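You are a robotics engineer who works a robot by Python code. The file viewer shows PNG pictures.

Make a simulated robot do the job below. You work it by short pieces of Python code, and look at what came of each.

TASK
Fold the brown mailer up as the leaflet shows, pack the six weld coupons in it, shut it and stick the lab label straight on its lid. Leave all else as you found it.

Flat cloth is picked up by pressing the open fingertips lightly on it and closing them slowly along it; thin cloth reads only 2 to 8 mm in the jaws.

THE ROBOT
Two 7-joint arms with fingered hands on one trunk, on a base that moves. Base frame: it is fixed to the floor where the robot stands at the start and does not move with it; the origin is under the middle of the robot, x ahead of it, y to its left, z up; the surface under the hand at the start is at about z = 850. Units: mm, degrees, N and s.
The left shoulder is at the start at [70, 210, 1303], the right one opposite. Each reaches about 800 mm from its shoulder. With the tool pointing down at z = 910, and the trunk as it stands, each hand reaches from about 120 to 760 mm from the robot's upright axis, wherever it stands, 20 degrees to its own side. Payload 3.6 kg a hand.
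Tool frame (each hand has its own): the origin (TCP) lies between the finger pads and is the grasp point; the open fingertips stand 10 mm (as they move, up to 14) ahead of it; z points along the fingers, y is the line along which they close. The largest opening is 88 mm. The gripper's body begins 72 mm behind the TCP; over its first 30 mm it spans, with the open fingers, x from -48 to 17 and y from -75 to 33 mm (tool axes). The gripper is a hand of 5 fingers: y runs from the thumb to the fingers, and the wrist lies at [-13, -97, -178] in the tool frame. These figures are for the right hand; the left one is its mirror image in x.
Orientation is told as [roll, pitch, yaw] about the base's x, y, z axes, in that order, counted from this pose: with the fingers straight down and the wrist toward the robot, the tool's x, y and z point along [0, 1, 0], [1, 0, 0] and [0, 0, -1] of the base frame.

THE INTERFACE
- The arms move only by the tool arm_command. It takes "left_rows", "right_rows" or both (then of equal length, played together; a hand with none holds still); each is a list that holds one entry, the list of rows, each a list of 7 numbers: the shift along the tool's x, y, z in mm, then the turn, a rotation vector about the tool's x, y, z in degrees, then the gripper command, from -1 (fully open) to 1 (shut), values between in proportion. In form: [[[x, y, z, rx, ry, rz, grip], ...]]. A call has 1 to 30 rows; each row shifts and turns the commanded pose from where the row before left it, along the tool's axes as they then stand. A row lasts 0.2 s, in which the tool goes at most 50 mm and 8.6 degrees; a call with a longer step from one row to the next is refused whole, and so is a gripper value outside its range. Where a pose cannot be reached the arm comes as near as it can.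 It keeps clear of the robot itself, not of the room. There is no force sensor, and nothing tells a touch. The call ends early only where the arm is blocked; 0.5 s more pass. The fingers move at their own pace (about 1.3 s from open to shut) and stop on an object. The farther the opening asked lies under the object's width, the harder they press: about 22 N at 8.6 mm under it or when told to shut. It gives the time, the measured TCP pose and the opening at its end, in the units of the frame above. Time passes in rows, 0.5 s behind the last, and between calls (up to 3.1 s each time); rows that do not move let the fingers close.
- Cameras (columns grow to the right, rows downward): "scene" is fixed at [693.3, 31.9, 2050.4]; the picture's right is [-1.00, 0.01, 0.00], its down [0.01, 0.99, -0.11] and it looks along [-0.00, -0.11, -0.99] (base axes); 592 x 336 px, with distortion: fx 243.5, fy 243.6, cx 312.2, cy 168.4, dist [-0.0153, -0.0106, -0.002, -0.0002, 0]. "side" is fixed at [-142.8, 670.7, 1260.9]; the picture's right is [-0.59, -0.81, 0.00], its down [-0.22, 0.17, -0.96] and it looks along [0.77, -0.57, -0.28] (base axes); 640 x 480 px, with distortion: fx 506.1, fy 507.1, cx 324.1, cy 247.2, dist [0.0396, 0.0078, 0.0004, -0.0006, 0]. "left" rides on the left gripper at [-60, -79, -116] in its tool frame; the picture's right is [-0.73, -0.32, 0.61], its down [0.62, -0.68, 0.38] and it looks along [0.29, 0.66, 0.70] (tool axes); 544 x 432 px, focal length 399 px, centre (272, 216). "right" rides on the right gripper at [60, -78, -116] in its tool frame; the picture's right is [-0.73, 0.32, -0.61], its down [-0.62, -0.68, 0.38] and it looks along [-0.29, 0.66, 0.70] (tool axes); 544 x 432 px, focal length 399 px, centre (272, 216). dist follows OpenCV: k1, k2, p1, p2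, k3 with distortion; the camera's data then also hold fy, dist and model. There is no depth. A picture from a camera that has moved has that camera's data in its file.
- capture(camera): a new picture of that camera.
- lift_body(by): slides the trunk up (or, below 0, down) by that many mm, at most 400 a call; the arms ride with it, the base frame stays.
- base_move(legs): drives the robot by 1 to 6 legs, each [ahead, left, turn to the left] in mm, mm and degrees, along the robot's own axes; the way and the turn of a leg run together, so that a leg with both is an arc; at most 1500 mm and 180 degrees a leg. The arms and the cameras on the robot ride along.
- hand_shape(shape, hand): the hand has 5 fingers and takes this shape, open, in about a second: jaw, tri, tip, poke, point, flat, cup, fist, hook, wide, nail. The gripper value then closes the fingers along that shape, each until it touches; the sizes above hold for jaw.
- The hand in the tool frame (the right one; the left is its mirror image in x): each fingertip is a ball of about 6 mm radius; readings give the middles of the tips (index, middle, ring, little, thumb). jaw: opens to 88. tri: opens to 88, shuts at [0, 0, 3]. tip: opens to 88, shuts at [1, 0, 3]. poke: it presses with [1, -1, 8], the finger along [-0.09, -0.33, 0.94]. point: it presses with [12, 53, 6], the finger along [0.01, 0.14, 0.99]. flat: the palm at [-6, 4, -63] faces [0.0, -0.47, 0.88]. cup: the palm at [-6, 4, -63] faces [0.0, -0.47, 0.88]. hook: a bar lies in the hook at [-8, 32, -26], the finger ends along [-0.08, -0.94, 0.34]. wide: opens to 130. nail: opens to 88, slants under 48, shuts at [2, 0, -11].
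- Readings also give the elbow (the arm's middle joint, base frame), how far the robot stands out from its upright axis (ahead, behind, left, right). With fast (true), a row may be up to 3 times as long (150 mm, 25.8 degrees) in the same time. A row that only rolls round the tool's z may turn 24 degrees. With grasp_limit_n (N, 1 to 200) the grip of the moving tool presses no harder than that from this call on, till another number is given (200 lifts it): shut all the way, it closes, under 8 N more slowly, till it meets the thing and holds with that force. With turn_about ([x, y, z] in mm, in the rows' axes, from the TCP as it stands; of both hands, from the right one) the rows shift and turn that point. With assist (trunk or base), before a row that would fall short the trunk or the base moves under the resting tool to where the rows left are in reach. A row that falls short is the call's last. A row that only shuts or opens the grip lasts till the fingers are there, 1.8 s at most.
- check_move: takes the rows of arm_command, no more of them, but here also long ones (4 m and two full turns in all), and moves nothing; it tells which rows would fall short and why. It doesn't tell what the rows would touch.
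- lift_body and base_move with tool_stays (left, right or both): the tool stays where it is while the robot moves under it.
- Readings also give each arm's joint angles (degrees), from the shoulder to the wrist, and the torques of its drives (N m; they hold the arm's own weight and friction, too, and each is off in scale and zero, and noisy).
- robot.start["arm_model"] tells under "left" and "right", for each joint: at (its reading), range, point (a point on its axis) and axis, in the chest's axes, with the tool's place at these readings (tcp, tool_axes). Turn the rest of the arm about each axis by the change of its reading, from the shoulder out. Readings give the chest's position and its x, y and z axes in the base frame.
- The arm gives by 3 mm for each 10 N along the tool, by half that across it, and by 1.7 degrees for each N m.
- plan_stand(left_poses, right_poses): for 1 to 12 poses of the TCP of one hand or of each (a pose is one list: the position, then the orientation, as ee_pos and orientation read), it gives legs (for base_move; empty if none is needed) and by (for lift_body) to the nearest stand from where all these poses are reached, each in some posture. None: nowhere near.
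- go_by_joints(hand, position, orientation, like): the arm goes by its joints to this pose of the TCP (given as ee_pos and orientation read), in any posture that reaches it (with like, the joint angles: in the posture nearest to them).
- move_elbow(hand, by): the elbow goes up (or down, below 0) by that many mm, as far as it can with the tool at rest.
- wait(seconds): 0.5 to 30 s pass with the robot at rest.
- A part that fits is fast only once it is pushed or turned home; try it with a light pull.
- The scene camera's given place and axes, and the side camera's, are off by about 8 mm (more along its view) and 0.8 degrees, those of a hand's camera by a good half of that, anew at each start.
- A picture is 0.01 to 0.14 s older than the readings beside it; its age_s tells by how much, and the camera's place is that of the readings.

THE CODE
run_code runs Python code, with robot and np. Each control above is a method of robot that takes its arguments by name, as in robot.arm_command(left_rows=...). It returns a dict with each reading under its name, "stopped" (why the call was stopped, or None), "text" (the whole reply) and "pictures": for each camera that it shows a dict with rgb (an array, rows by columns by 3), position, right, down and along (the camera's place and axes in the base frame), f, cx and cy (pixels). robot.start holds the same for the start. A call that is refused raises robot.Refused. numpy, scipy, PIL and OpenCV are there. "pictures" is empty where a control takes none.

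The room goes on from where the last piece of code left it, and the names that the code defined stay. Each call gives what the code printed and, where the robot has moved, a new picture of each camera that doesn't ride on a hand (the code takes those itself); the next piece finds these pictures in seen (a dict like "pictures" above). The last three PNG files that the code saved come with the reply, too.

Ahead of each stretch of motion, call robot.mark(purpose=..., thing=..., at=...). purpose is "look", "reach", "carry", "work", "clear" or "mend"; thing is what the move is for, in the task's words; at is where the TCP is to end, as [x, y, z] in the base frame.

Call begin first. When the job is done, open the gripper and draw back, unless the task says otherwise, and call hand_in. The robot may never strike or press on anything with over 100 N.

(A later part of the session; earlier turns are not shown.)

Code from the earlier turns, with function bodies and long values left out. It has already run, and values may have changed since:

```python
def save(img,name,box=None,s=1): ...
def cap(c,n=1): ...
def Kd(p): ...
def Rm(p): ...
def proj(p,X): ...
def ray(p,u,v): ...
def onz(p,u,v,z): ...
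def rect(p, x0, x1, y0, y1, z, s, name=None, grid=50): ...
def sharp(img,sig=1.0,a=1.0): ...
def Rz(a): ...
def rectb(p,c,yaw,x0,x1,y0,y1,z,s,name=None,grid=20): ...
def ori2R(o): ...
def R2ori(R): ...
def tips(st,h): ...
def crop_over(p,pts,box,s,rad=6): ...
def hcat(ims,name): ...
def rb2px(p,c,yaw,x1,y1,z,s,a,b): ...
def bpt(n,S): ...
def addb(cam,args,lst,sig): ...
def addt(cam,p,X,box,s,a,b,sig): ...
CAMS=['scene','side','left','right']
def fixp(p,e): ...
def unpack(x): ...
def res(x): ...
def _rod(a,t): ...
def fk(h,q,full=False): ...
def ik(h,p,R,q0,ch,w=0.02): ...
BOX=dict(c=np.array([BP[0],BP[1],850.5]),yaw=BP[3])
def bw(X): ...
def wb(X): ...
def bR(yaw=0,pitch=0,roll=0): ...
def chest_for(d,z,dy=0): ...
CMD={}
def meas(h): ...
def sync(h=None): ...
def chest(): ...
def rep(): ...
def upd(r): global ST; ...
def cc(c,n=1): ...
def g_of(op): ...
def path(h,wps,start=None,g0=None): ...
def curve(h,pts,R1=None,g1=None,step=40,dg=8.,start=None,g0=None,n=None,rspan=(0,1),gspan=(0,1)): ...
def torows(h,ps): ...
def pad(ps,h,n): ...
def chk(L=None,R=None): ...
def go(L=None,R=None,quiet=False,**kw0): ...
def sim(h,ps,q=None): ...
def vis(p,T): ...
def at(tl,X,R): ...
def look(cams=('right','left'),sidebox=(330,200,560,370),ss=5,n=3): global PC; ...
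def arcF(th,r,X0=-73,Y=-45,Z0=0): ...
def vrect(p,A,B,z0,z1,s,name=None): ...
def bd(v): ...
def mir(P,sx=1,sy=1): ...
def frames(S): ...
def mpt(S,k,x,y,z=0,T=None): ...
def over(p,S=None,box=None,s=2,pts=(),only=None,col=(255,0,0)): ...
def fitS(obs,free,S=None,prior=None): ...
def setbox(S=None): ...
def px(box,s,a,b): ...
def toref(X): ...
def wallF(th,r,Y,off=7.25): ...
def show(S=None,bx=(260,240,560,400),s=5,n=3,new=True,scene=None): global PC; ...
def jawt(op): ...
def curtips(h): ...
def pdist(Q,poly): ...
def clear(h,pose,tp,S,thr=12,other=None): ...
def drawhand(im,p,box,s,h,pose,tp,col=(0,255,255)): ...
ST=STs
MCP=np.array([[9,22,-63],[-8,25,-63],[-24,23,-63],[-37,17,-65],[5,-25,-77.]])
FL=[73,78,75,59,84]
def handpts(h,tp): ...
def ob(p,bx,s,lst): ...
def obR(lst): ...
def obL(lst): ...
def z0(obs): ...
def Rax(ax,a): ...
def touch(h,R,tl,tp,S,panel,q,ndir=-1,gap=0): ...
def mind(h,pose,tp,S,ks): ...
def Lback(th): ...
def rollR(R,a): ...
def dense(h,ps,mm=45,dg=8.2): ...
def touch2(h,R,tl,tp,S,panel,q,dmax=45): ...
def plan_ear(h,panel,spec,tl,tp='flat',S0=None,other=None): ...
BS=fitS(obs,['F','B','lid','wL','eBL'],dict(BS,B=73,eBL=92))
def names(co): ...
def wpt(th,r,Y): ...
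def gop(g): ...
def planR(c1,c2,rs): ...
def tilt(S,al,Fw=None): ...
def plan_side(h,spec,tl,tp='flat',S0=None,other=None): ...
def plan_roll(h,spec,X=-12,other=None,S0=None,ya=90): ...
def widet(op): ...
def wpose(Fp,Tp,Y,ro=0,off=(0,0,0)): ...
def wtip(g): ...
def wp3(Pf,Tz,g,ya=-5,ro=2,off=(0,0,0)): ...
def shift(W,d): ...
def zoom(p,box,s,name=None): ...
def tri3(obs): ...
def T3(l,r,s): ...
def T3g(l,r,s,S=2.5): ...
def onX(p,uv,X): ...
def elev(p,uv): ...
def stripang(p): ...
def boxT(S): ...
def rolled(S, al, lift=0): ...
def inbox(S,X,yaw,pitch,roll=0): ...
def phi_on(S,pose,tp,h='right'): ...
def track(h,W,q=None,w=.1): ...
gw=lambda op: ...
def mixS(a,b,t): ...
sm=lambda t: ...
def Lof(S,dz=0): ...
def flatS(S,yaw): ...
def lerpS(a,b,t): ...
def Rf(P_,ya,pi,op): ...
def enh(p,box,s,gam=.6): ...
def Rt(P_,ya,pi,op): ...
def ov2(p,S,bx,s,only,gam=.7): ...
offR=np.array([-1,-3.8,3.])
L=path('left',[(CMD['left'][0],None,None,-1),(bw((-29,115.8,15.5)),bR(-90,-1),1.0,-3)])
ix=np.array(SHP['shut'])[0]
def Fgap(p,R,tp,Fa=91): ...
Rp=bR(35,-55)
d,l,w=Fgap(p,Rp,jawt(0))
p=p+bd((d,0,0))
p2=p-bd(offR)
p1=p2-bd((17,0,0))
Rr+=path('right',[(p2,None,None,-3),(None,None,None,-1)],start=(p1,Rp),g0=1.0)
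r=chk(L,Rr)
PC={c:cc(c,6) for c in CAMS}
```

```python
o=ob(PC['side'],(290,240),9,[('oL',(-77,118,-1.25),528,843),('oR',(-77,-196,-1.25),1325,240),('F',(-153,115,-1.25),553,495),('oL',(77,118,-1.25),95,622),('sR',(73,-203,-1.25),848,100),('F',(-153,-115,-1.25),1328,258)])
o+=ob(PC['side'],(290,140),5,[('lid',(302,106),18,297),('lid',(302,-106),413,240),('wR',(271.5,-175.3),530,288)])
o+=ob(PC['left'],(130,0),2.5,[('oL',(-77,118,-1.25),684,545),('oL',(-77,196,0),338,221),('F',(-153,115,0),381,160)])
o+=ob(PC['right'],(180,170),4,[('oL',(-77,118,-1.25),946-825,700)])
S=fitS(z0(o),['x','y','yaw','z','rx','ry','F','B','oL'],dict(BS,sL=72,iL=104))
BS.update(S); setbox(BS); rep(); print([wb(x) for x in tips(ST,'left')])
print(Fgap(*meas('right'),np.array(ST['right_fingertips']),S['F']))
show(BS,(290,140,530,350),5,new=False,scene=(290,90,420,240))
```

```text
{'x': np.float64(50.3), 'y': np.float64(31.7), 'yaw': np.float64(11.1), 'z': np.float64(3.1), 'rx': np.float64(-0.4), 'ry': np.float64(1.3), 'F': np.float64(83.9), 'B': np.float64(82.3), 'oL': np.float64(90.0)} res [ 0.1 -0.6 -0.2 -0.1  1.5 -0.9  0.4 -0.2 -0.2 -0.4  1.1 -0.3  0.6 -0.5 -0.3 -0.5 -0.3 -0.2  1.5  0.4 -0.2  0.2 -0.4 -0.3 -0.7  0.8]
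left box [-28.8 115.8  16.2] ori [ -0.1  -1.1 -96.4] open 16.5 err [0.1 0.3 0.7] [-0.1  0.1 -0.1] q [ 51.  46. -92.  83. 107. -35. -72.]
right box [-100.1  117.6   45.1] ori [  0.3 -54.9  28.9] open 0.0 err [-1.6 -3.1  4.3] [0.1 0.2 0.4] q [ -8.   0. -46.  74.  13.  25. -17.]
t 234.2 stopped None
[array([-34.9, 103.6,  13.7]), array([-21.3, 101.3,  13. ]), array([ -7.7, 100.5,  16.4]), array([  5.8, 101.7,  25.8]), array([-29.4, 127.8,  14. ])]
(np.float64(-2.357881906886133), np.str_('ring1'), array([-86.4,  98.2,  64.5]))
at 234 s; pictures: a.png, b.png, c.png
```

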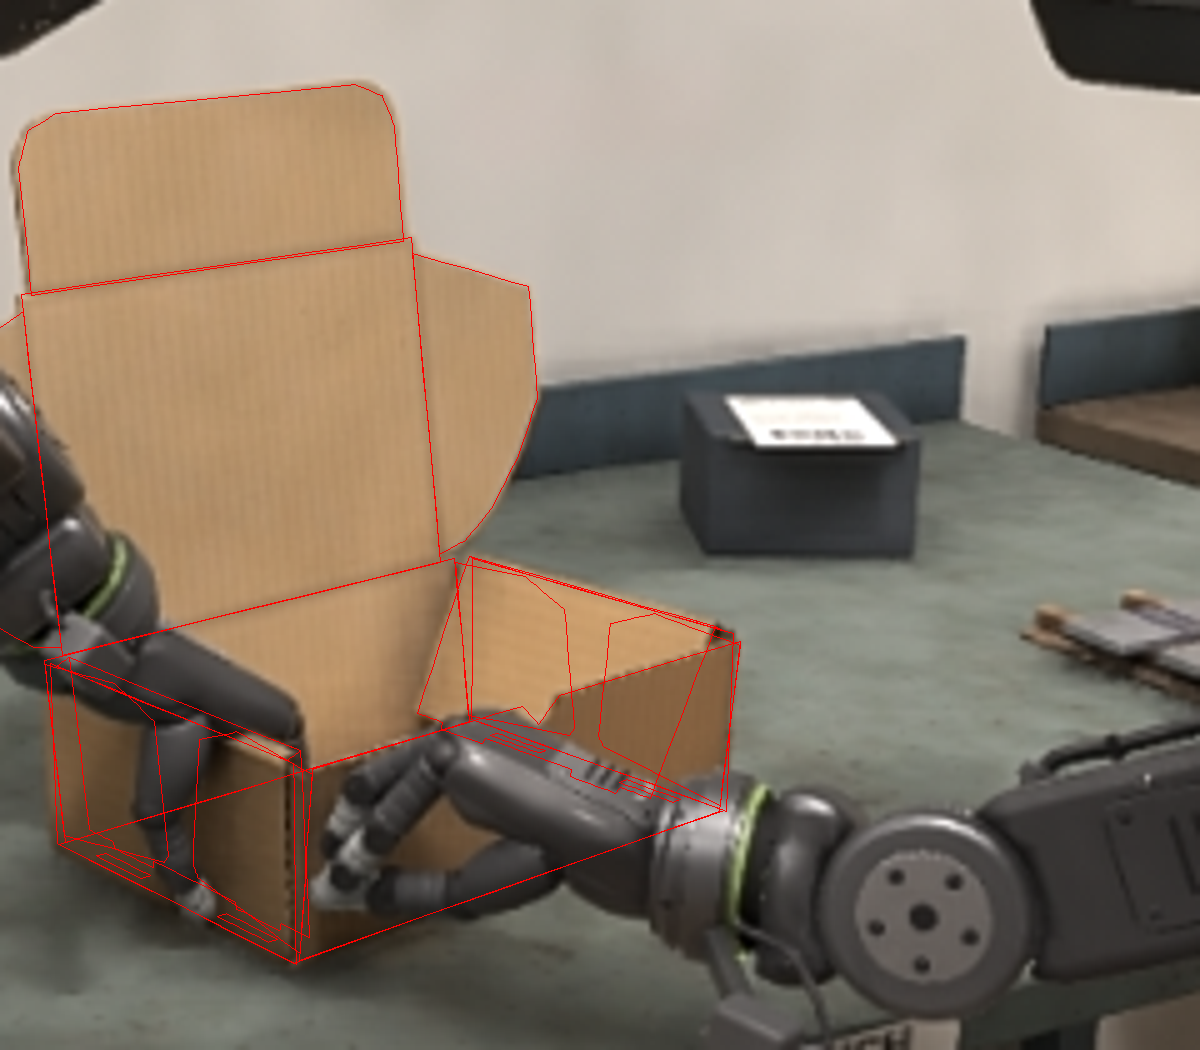

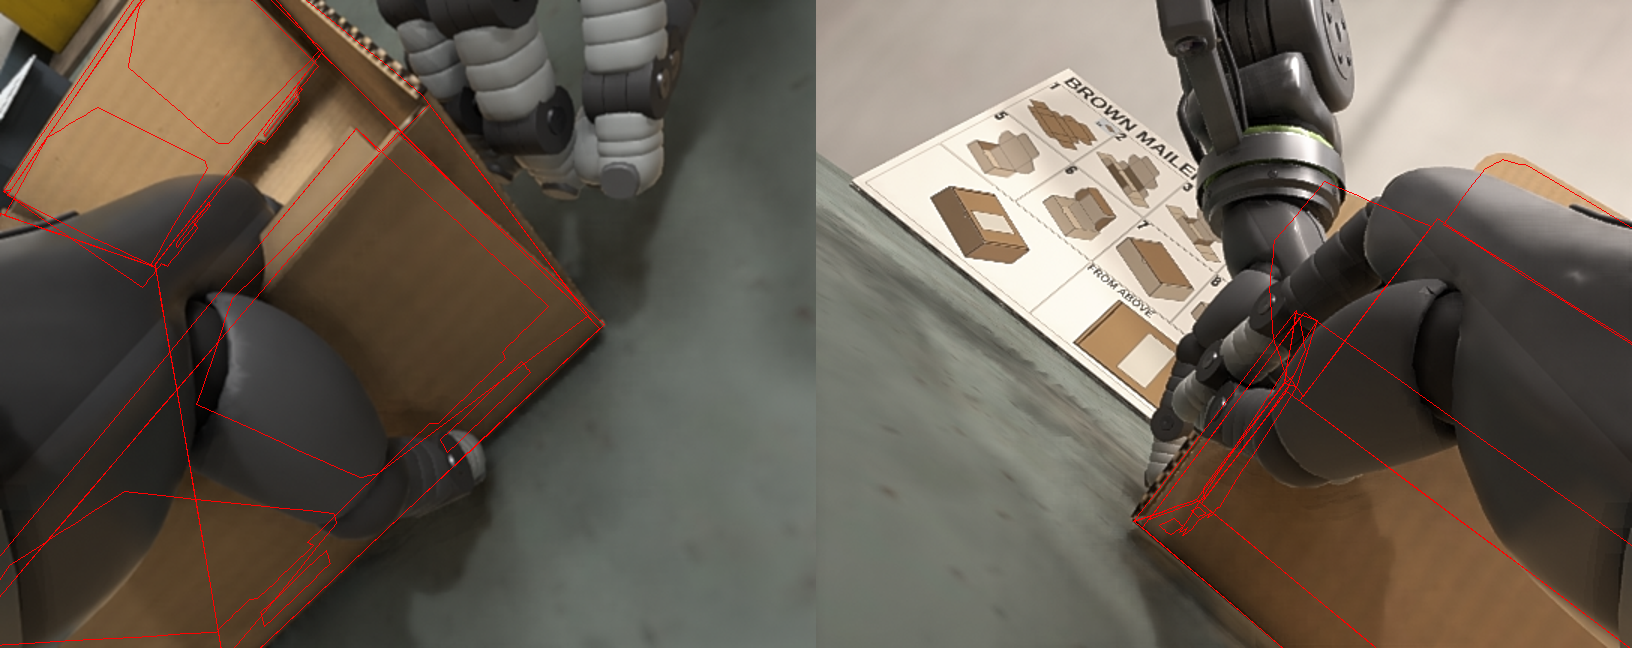

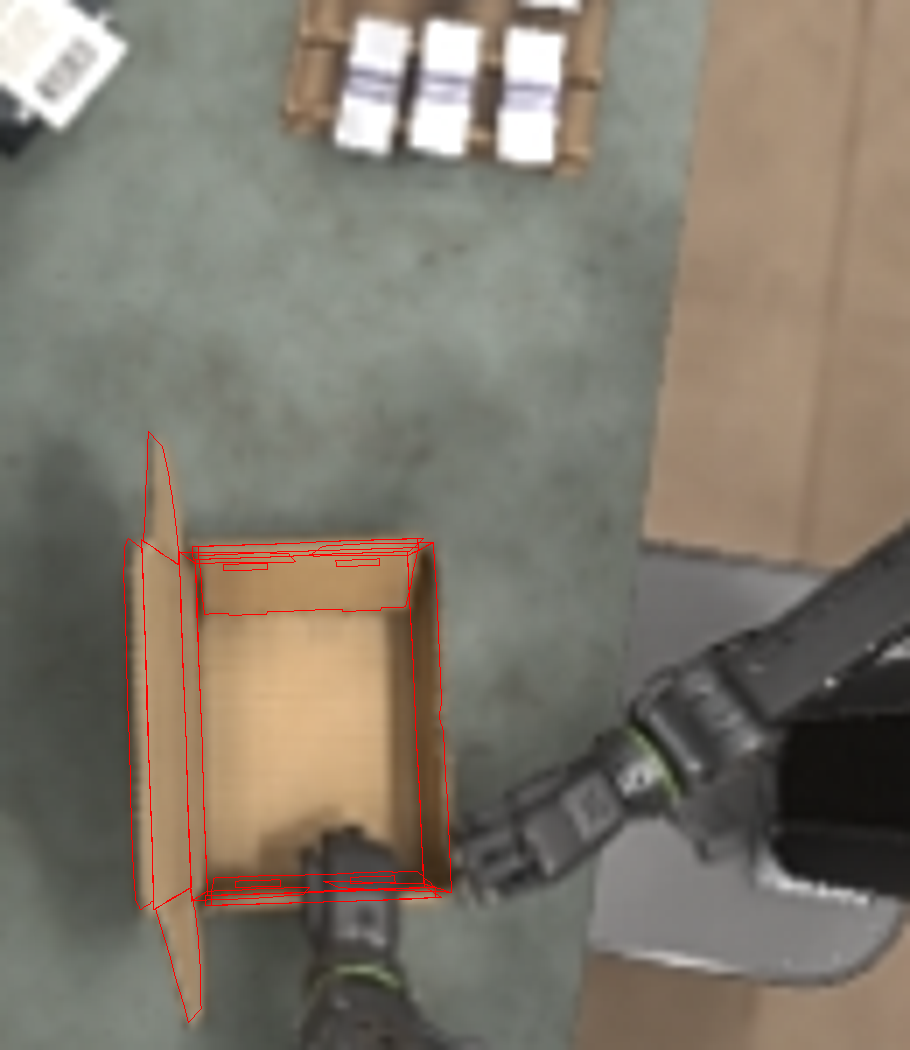

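```python
BS.update(z=0,rx=0,ry=0); setbox(BS)
pL=wb(CMD['left'][0])
L=path('left',[(bw((pL[0],pL[1],11.5)),None,1.0,-2)])
p2=CMD['right'][0]+bd((9,0,0))
Rr=path('right',[(CMD['right'][0],None,None,-1),(p2,None,None,-3),(None,None,None,-1)])
r=chk(L,Rr)
if 'every row' in r['text']:
    robot.mark(purpose='mend',thing='front wall of the mailer',at=list(map(float,p2)))
    go(L,Rr); print(ST['left_fingertips'],ST['right_fingertips'])
    show(dict(BS,F=90),(290,140,530,350),5,scene=None)
    enh(PC['left'],(130,0,460,350),3,.7).save('c.png')
```

```text
5 rows: every row is in reach
left fingertips at the last pose, as now bent (base frame): [[558.0, 110.0, 860.0], [572.0, 109.0, 860.0], [586.0, 108.0, 863.0], [600.0, 110.0, 873.0], [565.0, 135.0, 860.0]]
right fingertips at the last pose, as now bent (base frame): [[503.0, 130.0, 893.0], [510.0, 120.0, 894.0], [516.0, 105.0, 896.0], [516.0, 91.0, 903.0], [504.0, 124.0, 894.0]]
left box [-26.5 116.3  12.6] ori [  0.1  -1.1 -96.2] open 16.0 err [2.4 0.9 1.1] [-0.1 -0.1  0.1] q [ 50.  45. -91.  81. 108. -35. -73.]
right box [-93.8 119.3  44. ] ori [  0.2 -55.1  28.7] open 0.0 err [-4.2 -1.3  3.2] [ 0.1 -0.   0.2] q [ -7.  -1. -46.  72.  13.  25. -17.]
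t 235.5 stopped None
[[-5.4, 11.4, 2.9], [9.0, 13.3, 2.4], [22.7, 12.8, 0.0], [36.0, 10.3, -9.5], [0.0, -10.8, 2.1]] [[5.2, -0.9, 1.5], [-7.3, 2.7, 4.4], [-21.7, -1.8, -1.6], [-35.5, 2.5, -10.3], [-0.7, 0.6, -0.2]]
at 236 s; pictures: scene, side, a.png, b.png, c.png
```

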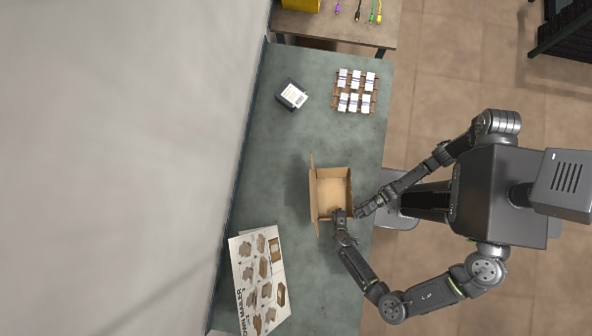

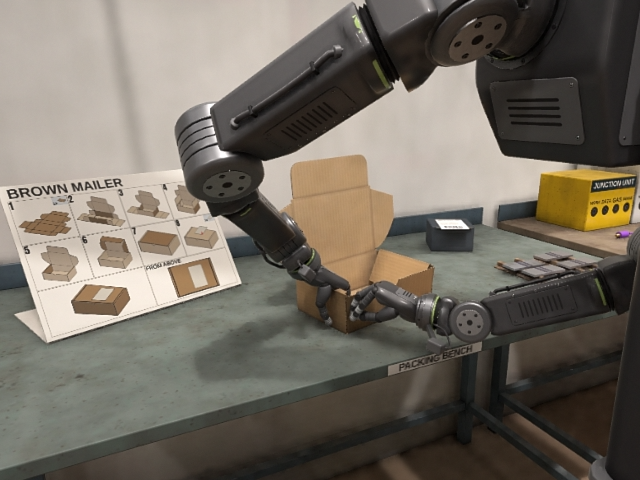

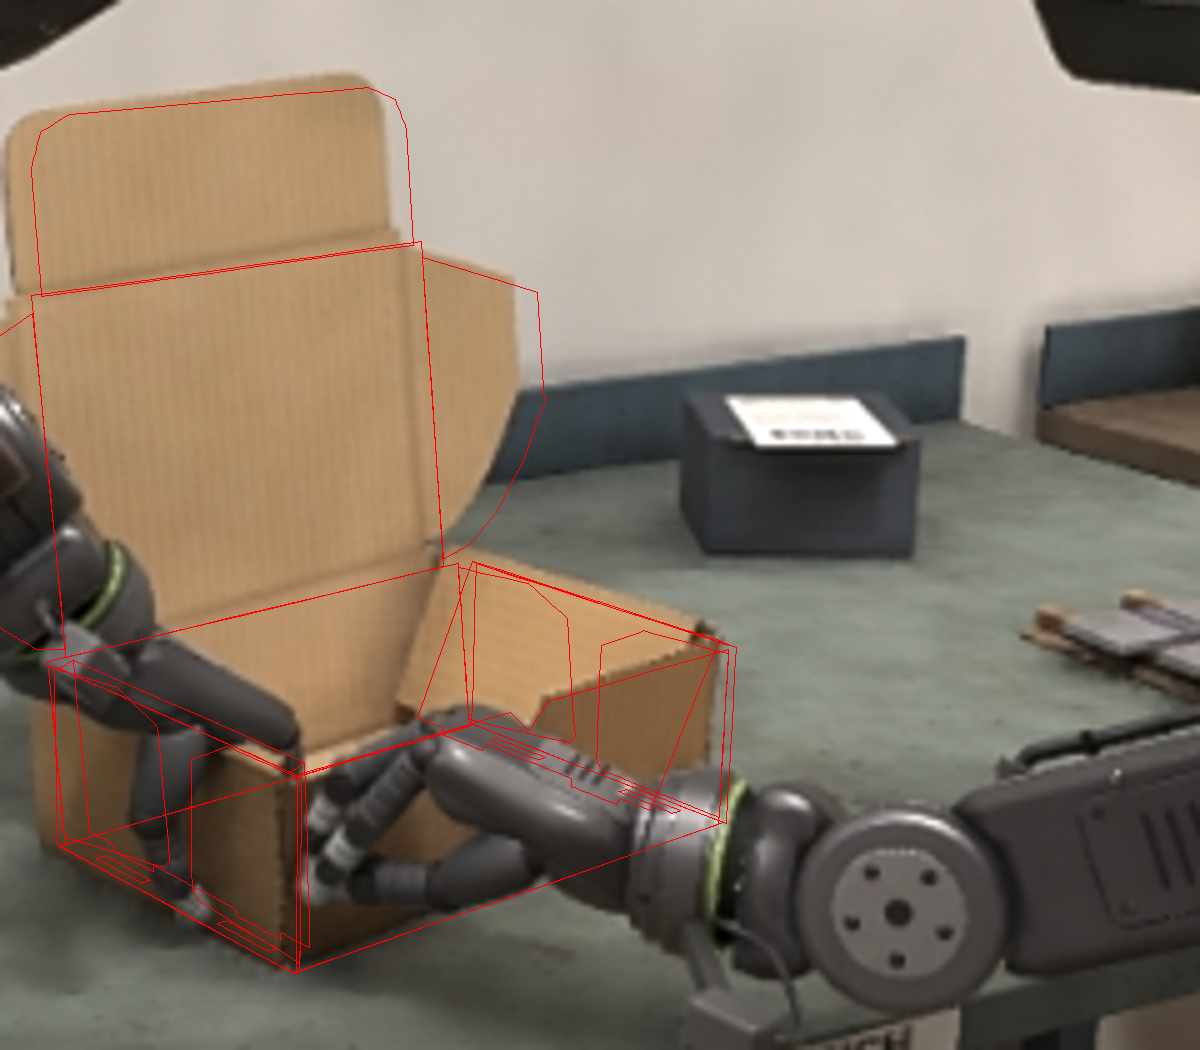

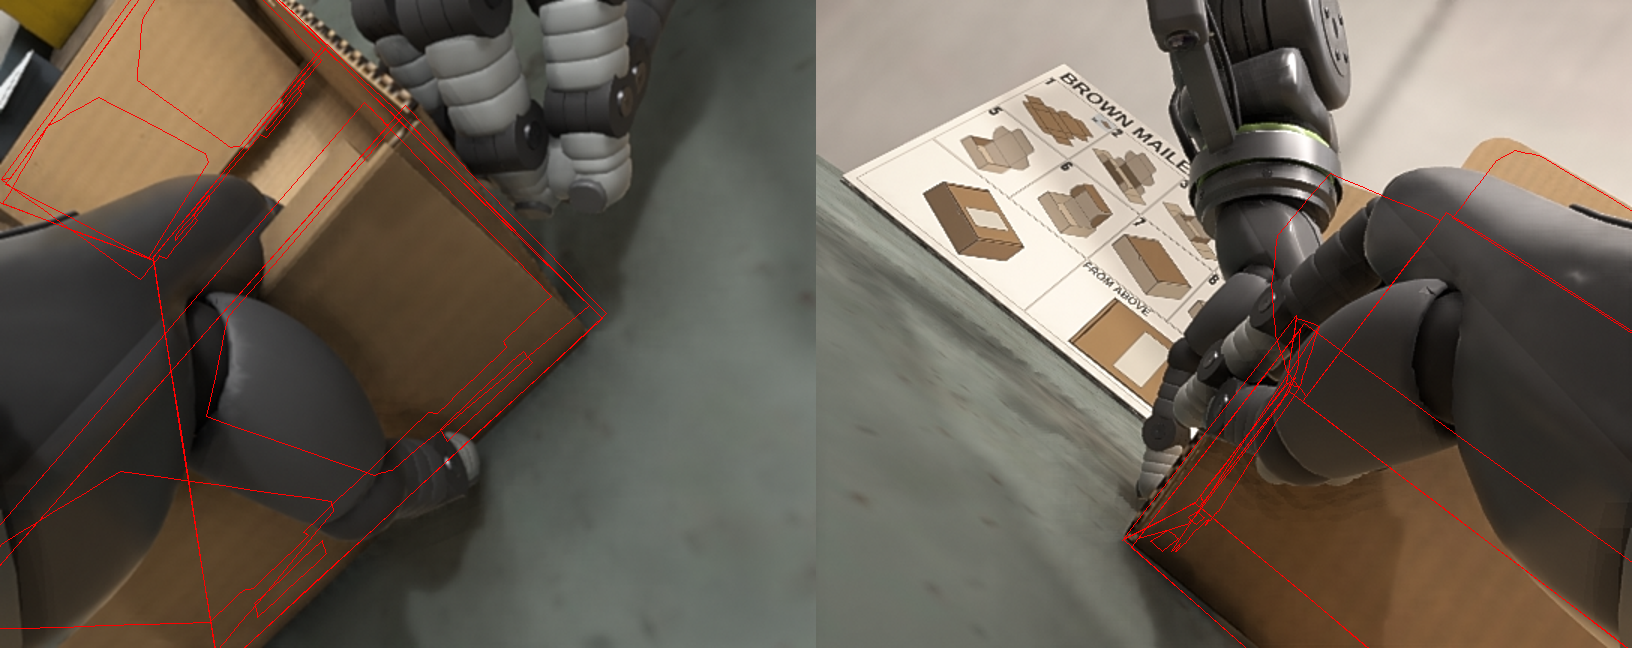

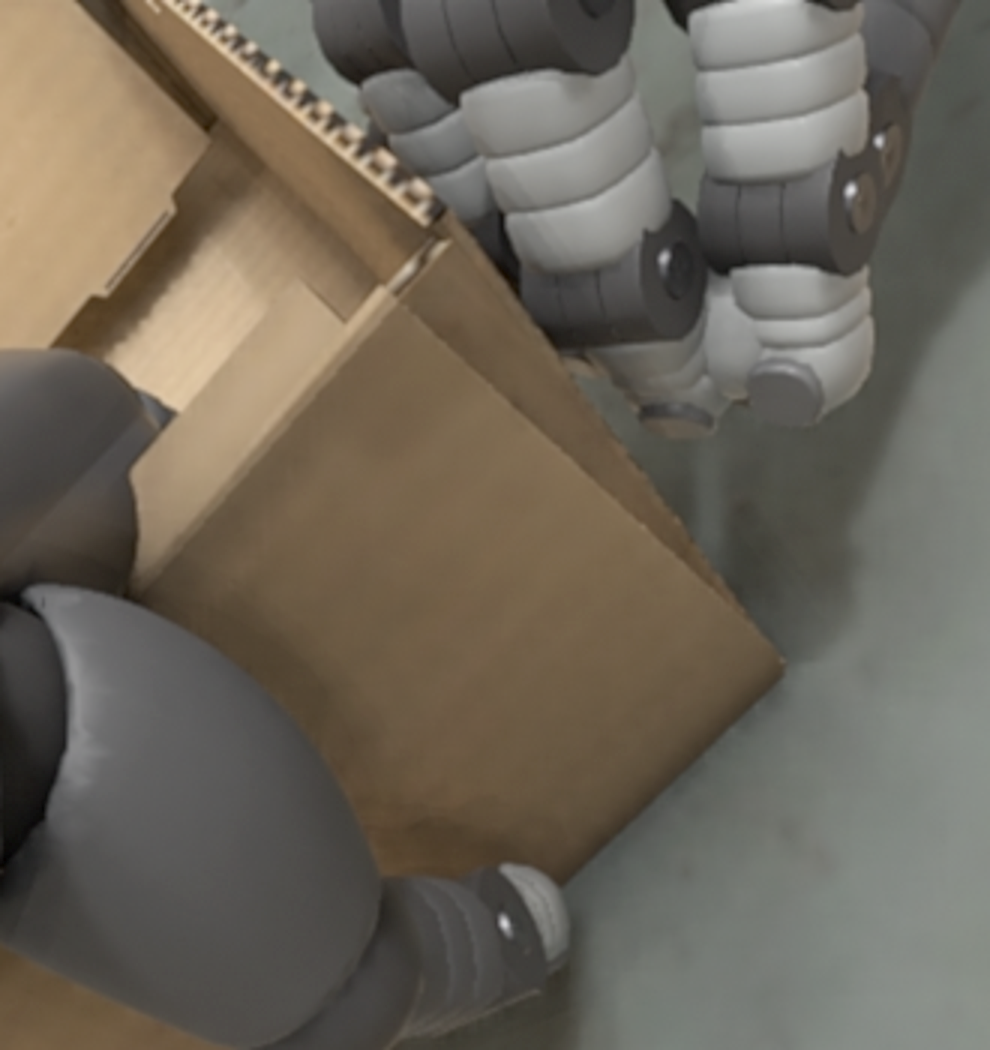

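```python
o=ob(PC['side'],(290,140),5,[('oL',(-77,118,-1.25),288,968),('oR',(-77,-196,-1.25),720,636),('oL',(77,118,-1.25),42,850),('sR',(73,-203,-1.25),443,547),('lid',(302,106),5,300),('lid',(302,-106),398,233),('wR',(271.5,-175.3),513,278)])
o+=ob(PC['left'],(130,0),3,[('oL',(-77,118,-1.25),786,668),('oL',(-77,196,0),393,295),('F',(-153,115,0),437,213)])
S=fitS(z0(o),['x','y','yaw','z','rx','ry','F','B'],dict(BS))
BS.update(S); BS.update(z=0,rx=0,ry=0); setbox(BS); rep(); print(BOX)
keep=dict(BS)
for x,y,ya in [(BS['x'],BS['y'],BS['yaw']),(30,25,0),(15,25,-5)]:
    setbox(dict(BS,x=x,y=y,yaw=ya)); print(x,y,ya)
    for nm,P_,R in [('roll',(-15,-95,60),bR(90,5)),('press',(-15,-111,10),bR(90,-2)),('lid',(65,40,275),bR(25,-25))]:
        q=np.array([30,40,-80,80,-100,-40,70.]) if nm!='lid' else np.array(ST['right_joint angles'])
        best=None
        for q0 in (np.array(ST['right_joint angles']),np.array([50,44,-90,80,109,-43,-81.]),np.array([30,30,-70,90,60,-40,-40.])):
            q=q0
            for w in (.2,.05): q,e,mg=ik('right',bw(P_),R,q,chest(),w)
            if best is None or (e<1.5 and mg>best[2]): best=(q.round(),round(e,1),mg)
        print('  ',nm,best)
setbox(BS)
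```

```text
{'x': np.float64(60.0), 'y': np.float64(33.3), 'yaw': np.float64(12.7), 'z': np.float64(0.5), 'rx': np.float64(-1.4), 'ry': np.float64(-0.2), 'F': np.float64(83.6), 'B': np.float64(83.2)} res [-0.1  1.3 -0.8 -0.8  0.1 -0.7  1.2 -0.   1.4  0.1 -0.4 -0.1 -0.5  0.2  0.2 -0.1 -1.7 -1.   1.1  1.3]
left box [-33.1 117.6  12.6] ori [  0.1  -1.1 -97.8] open 16.0 err [2.4 0.8 1.1] [-0.1 -0.1  0.1] q [ 50.  45. -91.  81. 108. -35. -73.]
right box [-100.2  122.4   44. ] ori [  0.2 -55.1  27.1] open 0.0 err [-4.3 -1.2  3.2] [ 0.1 -0.   0.2] q [ -7.  -1. -46.  72.  13.  25. -17.]
t 235.5 stopped None
{'c': array([605.2,   8.1, 850.5]), 'yaw': np.float64(2.3732541973704784)}
59.9515024585716 33.26755172019683 12.711851608017326
   roll (array([ 61.,  21., -92.,  62., 104., -54., -74.]), np.float64(0.0), np.float64(27.274079886079576))
   press (array([ 53.,  16., -84.,  44., 113., -57., -95.]), np.float64(0.0), np.float64(24.011613012853644))
   lid (array([ 38.,   6., -48.,  99.,  15., -59.,  20.]), np.float64(0.0), np.float64(21.631338801075913))
30 25 0
   roll (array([ 59.,  32., -93.,  84.,  88., -43., -45.]), np.float64(0.0), np.float64(37.79750879684314))
   press (array([ 50.,  31., -90.,  74., 103., -38., -68.]), np.float64(0.0), np.float64(42.70439803897734))
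   lid (array([ 20.,  -9., -34., 107.,  -7., -68.,  11.]), np.float64(0.1), np.float64(13.131545002748098))
15 25 -5
   roll (array([ 54.,  35., -90.,  92.,  76., -43., -33.]), np.float64(0.0), np.float64(38.00077600767013))
   press (array([ 50.,  35., -92.,  82.,  93., -32., -55.]), np.float64(0.0), np.float64(49.351785789199354))
   lid (array([ 16., -12., -34., 110., -15., -69.,  13.]), np.float64(0.1), np.float64(11.153768732434692))
at 236 s; pictures: none, as the robot has not moved
```

```python
PC={c:cc(c,4) for c in CAMS}
# thumb's thick segment: centres at three heights, seen from the side camera and the left camera
hcat([enh(PC['side'],(295,265,365,335),12,.6),enh(PC['left'],(100,170,340,380),4,.6)],'a.png')
pL,RLm=meas('left')
print(MCP, FL)
```

```text
[[  9.  22. -63.]
 [ -8.  25. -63.]
 [-24.  23. -63.]
 [-37.  17. -65.]
 [  5. -25. -77.]] [73, 78, 75, 59, 84]
at 236 s; pictures: a.png
```

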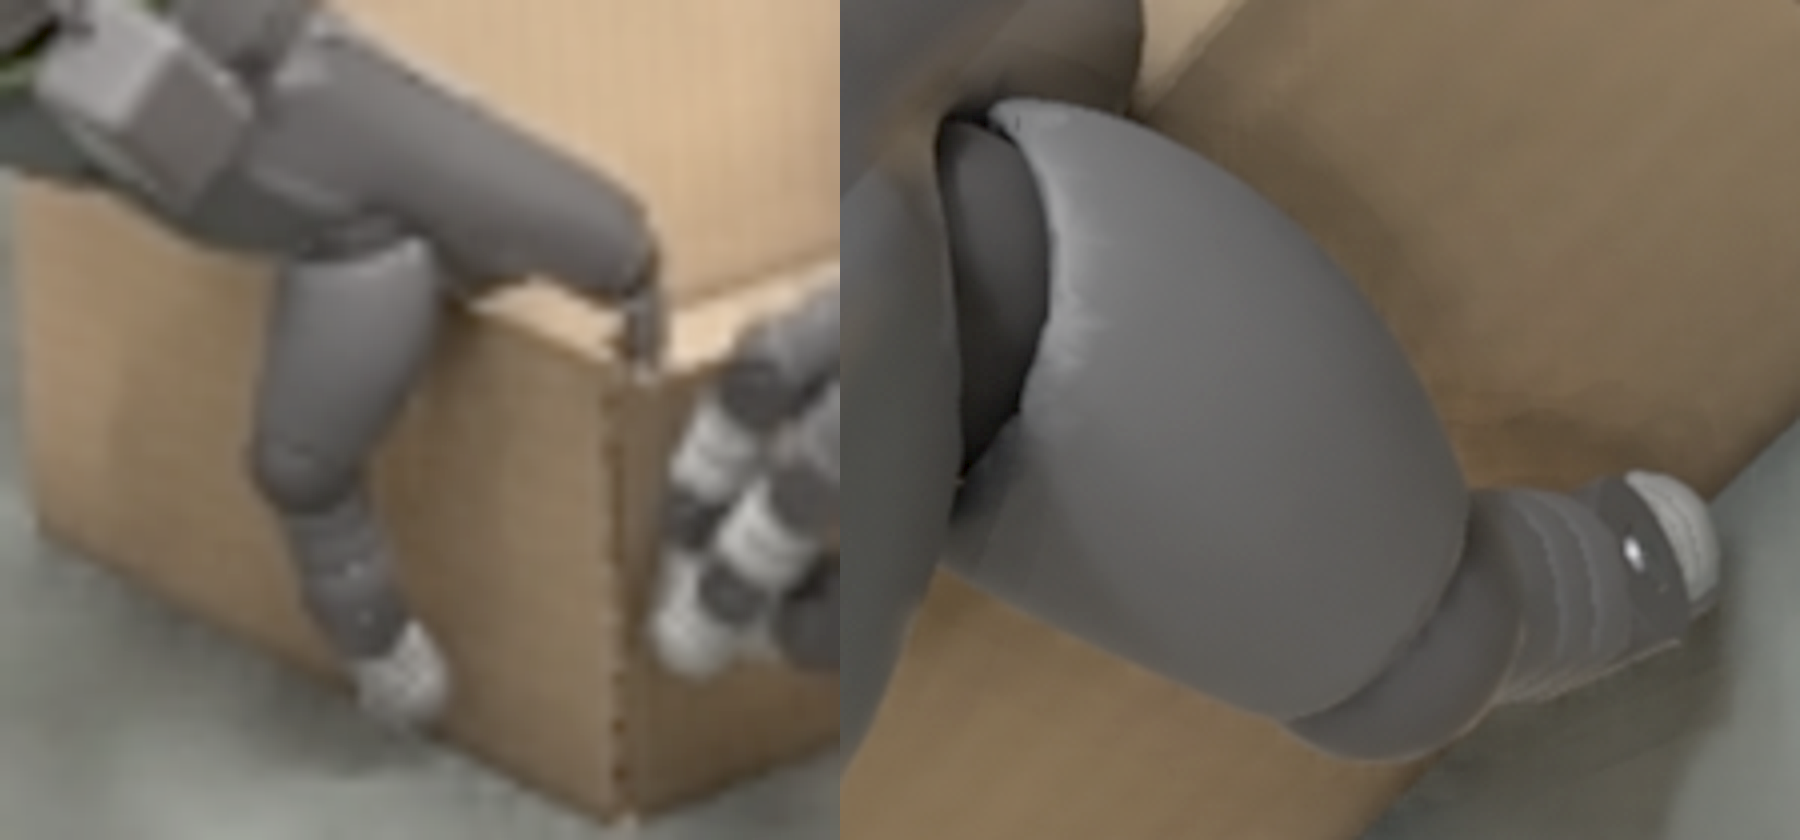

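```python
setbox(dict(BS,x=38.3,y=26.4,yaw=4.8)); p_=bw((-73.6,49.9,79.5)); R_=bR(57.3,-25.7,0.7); setbox(BS)
def tool_yz(pic,uv,p,R,x):
    d=ray(pic,uv); d=d[1] if isinstance(d,tuple) else d
    o=(pic['position']-p)@R; d=d@R; t=(x-o[0])/d[0]; return (o+t*d)[1:].round(1)
for nm,x,pts in [('thumb inner',3,[(958,175),(947,230),(950,300),(952,350),(915,420),(850,500)]),('thumb outer',3,[(1068,185),(1062,260),(1040,350),(985,440),(925,520)]),('tip',0,[(880,515)]),('palm',8,[(810,160),(860,185),(920,180),(955,172)]),('index tip',5,[(600,392)])]:
    print(nm,[tuple(map(float,tool_yz(PC['side'],px((295,240),9,a,b),p_,R_,x))) for a,b in pts])
p_,R_=meas('right')
zoom(PC['side'],(340,265,440,335),14,'a.png')
```

```text
Traceback (most recent call last):
  File "code195", line 6, in <module>
    print(nm,[tuple(map(float,tool_yz(PC['side'],px((295,240),9,a,b),p_,R_,x))) for a,b in pts])
                              ~~~~~~~^^^^^^^^^^^^^^^^^^^^^^^^^^^^^^^^^^^^^^^^
  File "code195", line 3, in tool_yz
    d=ray(pic,uv); d=d[1] if isinstance(d,tuple) else d
TypeError: ray() missing 1 required positional argument: 'v'
at 236 s; pictures: none, as the robot has not moved
```

```python
def tool_yz(pic,uv,p,R,x):
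    d=ray(pic,*uv); d=d[1] if isinstance(d,tuple) else d
    o=(pic['position']-p)@R; d=d@R; t=(x-o[0])/d[0]; return (o+t*d)[1:].round(1)
for nm,x,pts in [('thumb inner',3,[(958,175),(947,230),(950,300),(952,350),(915,420),(850,500)]),('thumb outer',3,[(1068,185),(1062,260),(1040,350),(985,440),(925,520)]),('tip',0,[(880,515)]),('palm',8,[(810,160),(860,185),(920,180),(955,172)]),('index tip',5,[(600,392)])]:
    print(nm,[tuple(map(float,tool_yz(PC['side'],px((295,240),9,a,b),p_,R_,x))) for a,b in pts])
print(BOX, R_[:,0], (PC['side']['position']-p_)/np.linalg.norm(PC['side']['position']-p_))
```

```text
thumb inner [(-14.8, -69.5), (-18.2, -58.2), (-25.7, -45.3), (-31.1, -35.9), (-31.3, -19.1), (-27.3, 2.3)]
thumb outer [(-35.7, -77.4), (-42.1, -62.8), (-47.2, -43.8), (-46.2, -21.6), (-43.3, -0.6)]
tip [(-35.2, 3.4)]
palm [(14.7, -60.4), (3.2, -60.1), (-7.2, -66.3), (-12.7, -70.9)]
index tip [(30.0, 3.2)]
{'c': array([605.2,   8.1, 850.5]), 'yaw': np.float64(2.3732541973704784)} [-0.8  0.6  0. ] [-0.7  0.6  0.3]
at 236 s; pictures: none, as the robot has not moved
```

```python
def Lm(P_,ya,pi,op):
    R=bR(ya,pi); t=jawt(op)[1]*[-1,1,1]; return at(t,np.array(P_,float),R),R,g_of(op)
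a=Lm((-21,77,10.5),-90,6,66); b=Lm((-21,77,0.3),-90,6,66)
L=path('left',[(CMD['left'][0],None,None,-1),(*a,-4),(None,None,None,-1),(*b,-2),(None,None,None,-1)])
Rr=path('right',[(CMD['right'][0]-bd((13,0,0)),None,None,-2)])
print(wb(a[0]),wb(b[0]),track('left',[a,b]))
r=chk(L,Rr)
if 'every row' in r['text']:
    robot.mark(purpose='mend',thing='base of the mailer',at=list(map(float,b[0])))
    go(L,Rr,grasp_limit_n=200); print(ST['left_fingertips'],[wb(x) for x in tips(ST,'left')])
    show(dict(BS,iL=92),(290,140,530,350),5,scene=(290,90,420,240))
```

```text
[-30.  115.5  17.6] [-30.  115.5   7.4] [(array([ 54.,  45., -95.,  86.,  89., -34., -46.]), np.float64(0.4), 47), (array([ 53.,  44., -95.,  84.,  90., -33., -47.]), np.float64(0.0), 48)]
9 rows: every row is in reach
left fingertips at the last pose, as now bent (base frame): [[566.0, 110.0, 854.0], [580.0, 109.0, 854.0], [594.0, 110.0, 857.0], [607.0, 112.0, 867.0], [570.0, 133.0, 857.0]]
right fingertips at the last pose, as now bent (base frame): [[489.0, 129.0, 893.0], [498.0, 121.0, 895.0], [499.0, 104.0, 894.0], [502.0, 91.0, 902.0], [491.0, 124.0, 895.0]]
left box [-29.5 113.8  15. ] ori [  0.2   4.7 -89.7] open 63.8 err [ 0.5 -1.7  7.6] [-1.3 -0.2  0.3] q [  57.   44. -101.   86.   93.  -30.  -47.]
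right box [-111.9  121.5   44.3] ori [  0.3 -55.   27.3] open 0.0 err [-2.9 -2.1  3.5] [0.2 0.1 0.4] q [ -8.   0. -46.  74.  12.  25. -17.]
t 238.4 stopped None
[[-5.0, 37.8, 3.4], [9.3, 36.7, 2.9], [22.4, 38.9, -0.1], [35.9, 40.3, -11.4], [0.8, -39.7, 2.5]] [array([-34.3,  76.3,   8.5]), array([-20. ,  77.5,   9.1]), array([-6.9, 75.1, 12. ]), array([ 6.6, 72.9, 23.2]), array([-29. , 153.5,  15.8])]
at 239 s; pictures: scene, side, a.png, b.png, c.png
```

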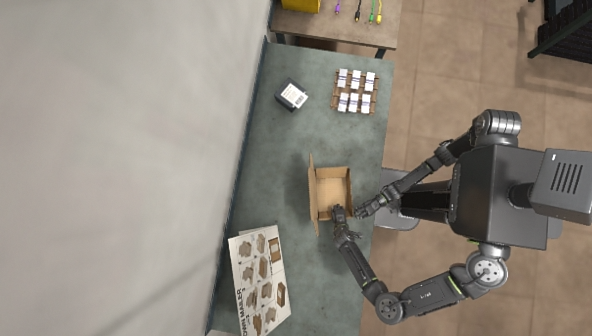

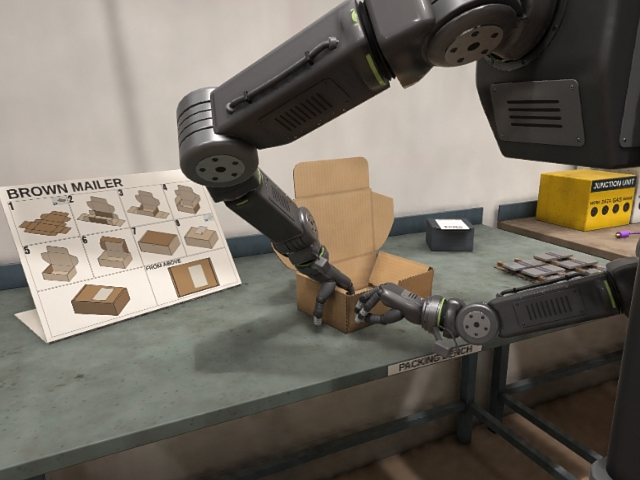

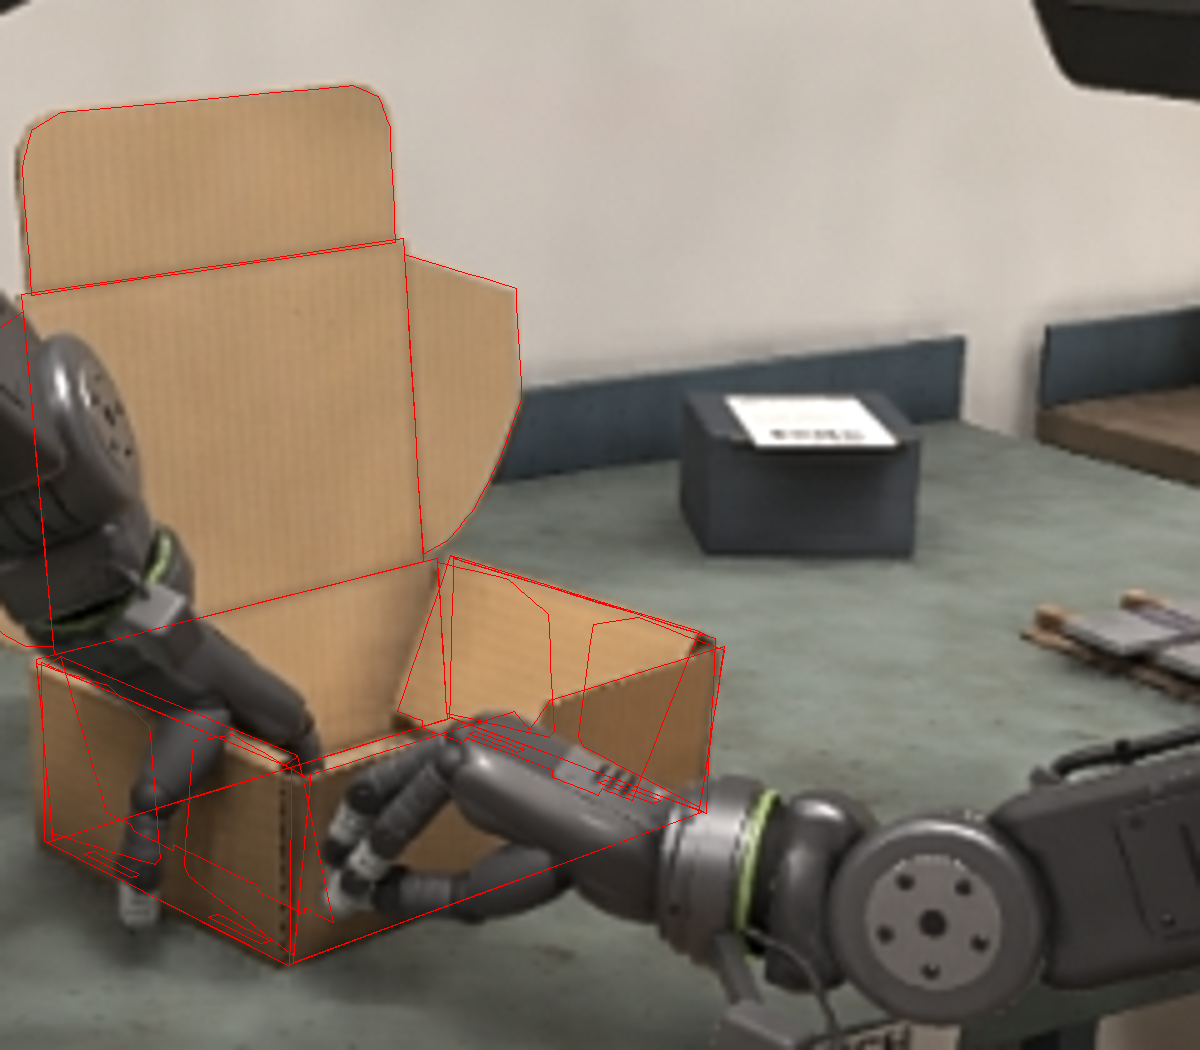

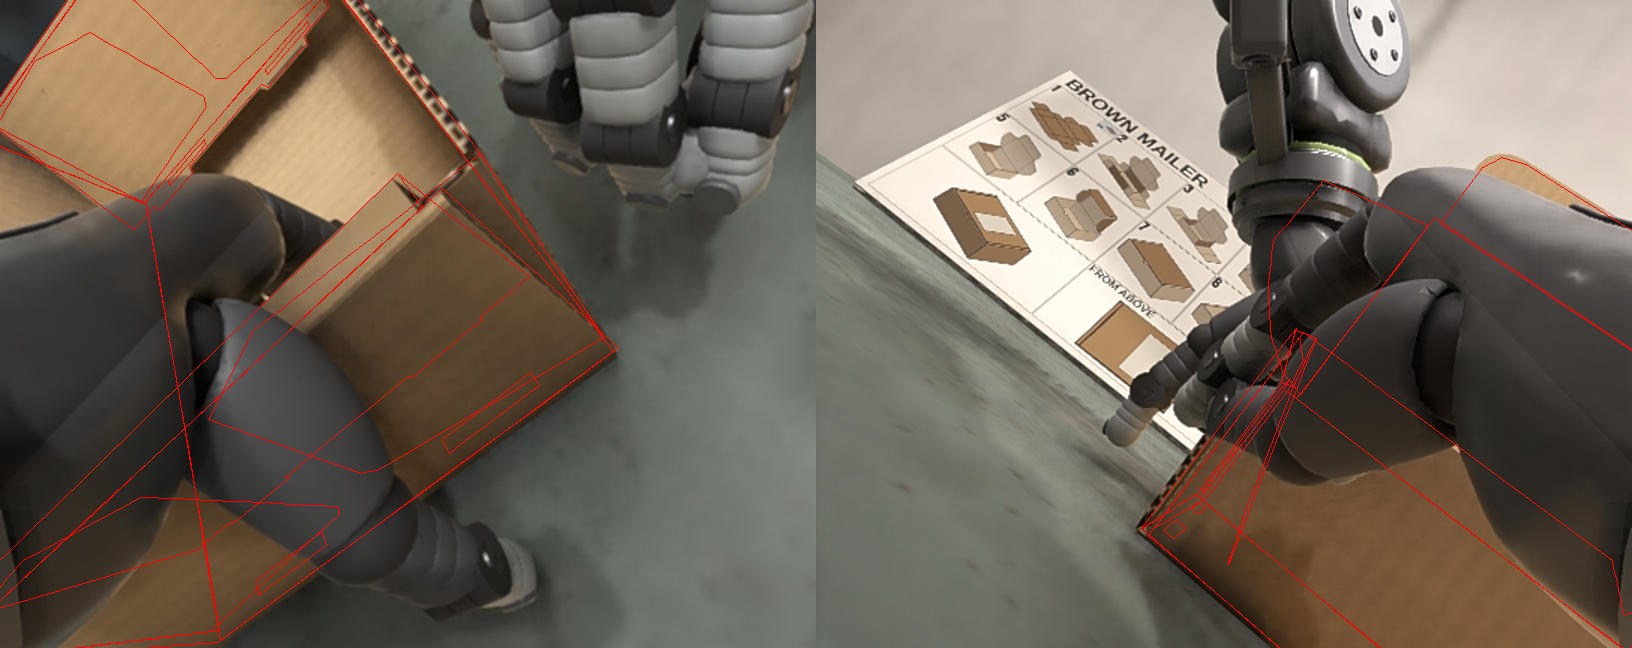

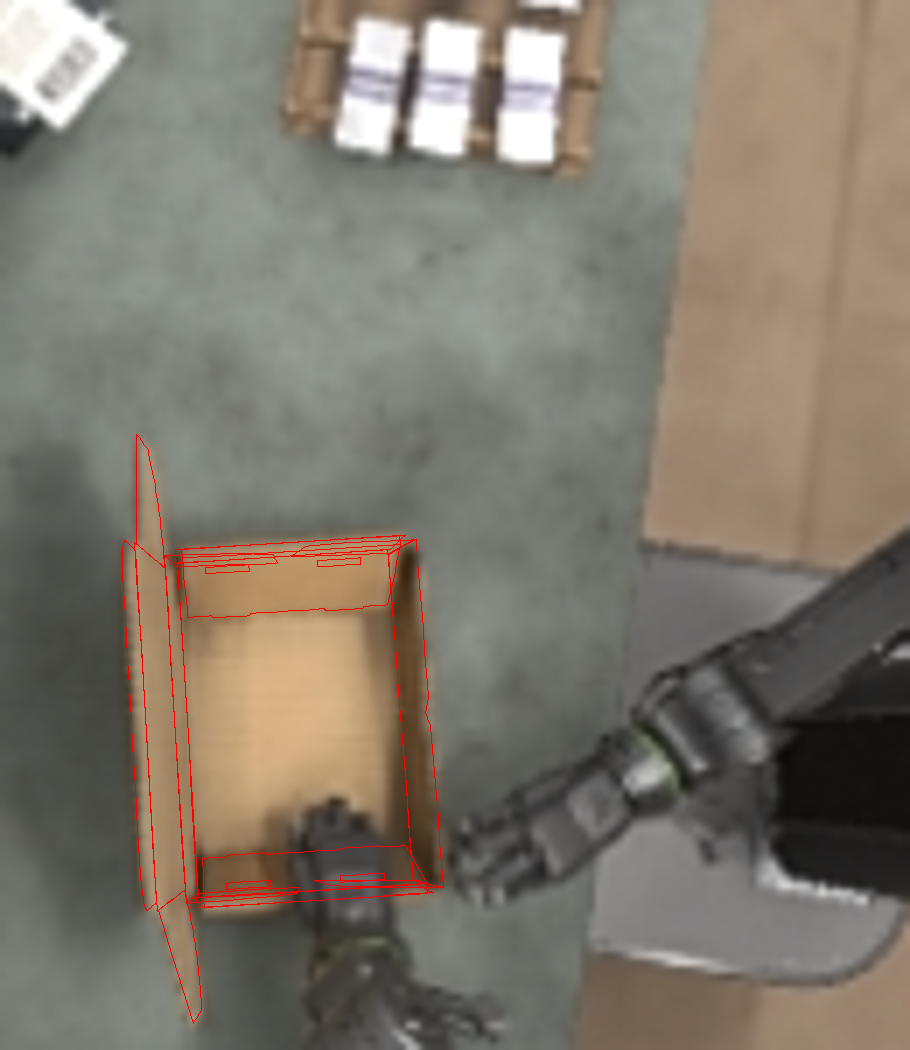

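```python
p2=CMD['right'][0]+bd((19,0,0))
Rr=path('right',[(p2,None,None,-3),(None,None,None,-1)])
r=chk(None,Rr)
if 'every row' in r['text']:
    robot.mark(purpose='mend',thing='front wall of the mailer',at=list(map(float,p2)))
    go(None,Rr); print(ST['left_fingertips'],ST['right_fingertips'])
    show(dict(BS,F=90,iL=92),(290,140,530,350),5,scene=None)
    enh(PC['left'],(130,0,460,350),3,.7).save('c.png')
```

```text
4 rows: every row is in reach
right fingertips at the last pose, as now bent (base frame): [[508.0, 130.0, 892.0], [517.0, 121.0, 894.0], [522.0, 106.0, 896.0], [522.0, 91.0, 903.0], [510.0, 124.0, 895.0]]
left box [-29.3 114.1  15. ] ori [  0.4   4.8 -89.6] open 64.7 err [ 0.7 -1.3  7.6] [-1.2 -0.4  0.4] q [  57.   44. -101.   86.   93.  -30.  -47.]
right box [-91.9 120.6  44.7] ori [  0.2 -55.2  27.3] open 0.0 err [-1.9 -3.   3.9] [ 0.2 -0.1  0.4] q [ -5.  -1. -46.  72.  13.  24. -16.]
t 240.0 stopped None
[[-5.5, 39.9, 3.1], [9.1, 37.5, 3.3], [22.4, 38.9, -0.1], [35.9, 40.3, -11.4], [0.8, -39.7, 2.5]] [[5.2, -0.9, 1.5], [-7.3, 2.7, 4.4], [-22.2, 0.0, -0.9], [-36.3, 3.7, -10.6], [-0.7, 0.6, -0.2]]
at 240 s; pictures: scene, side, a.png, b.png, c.png
```

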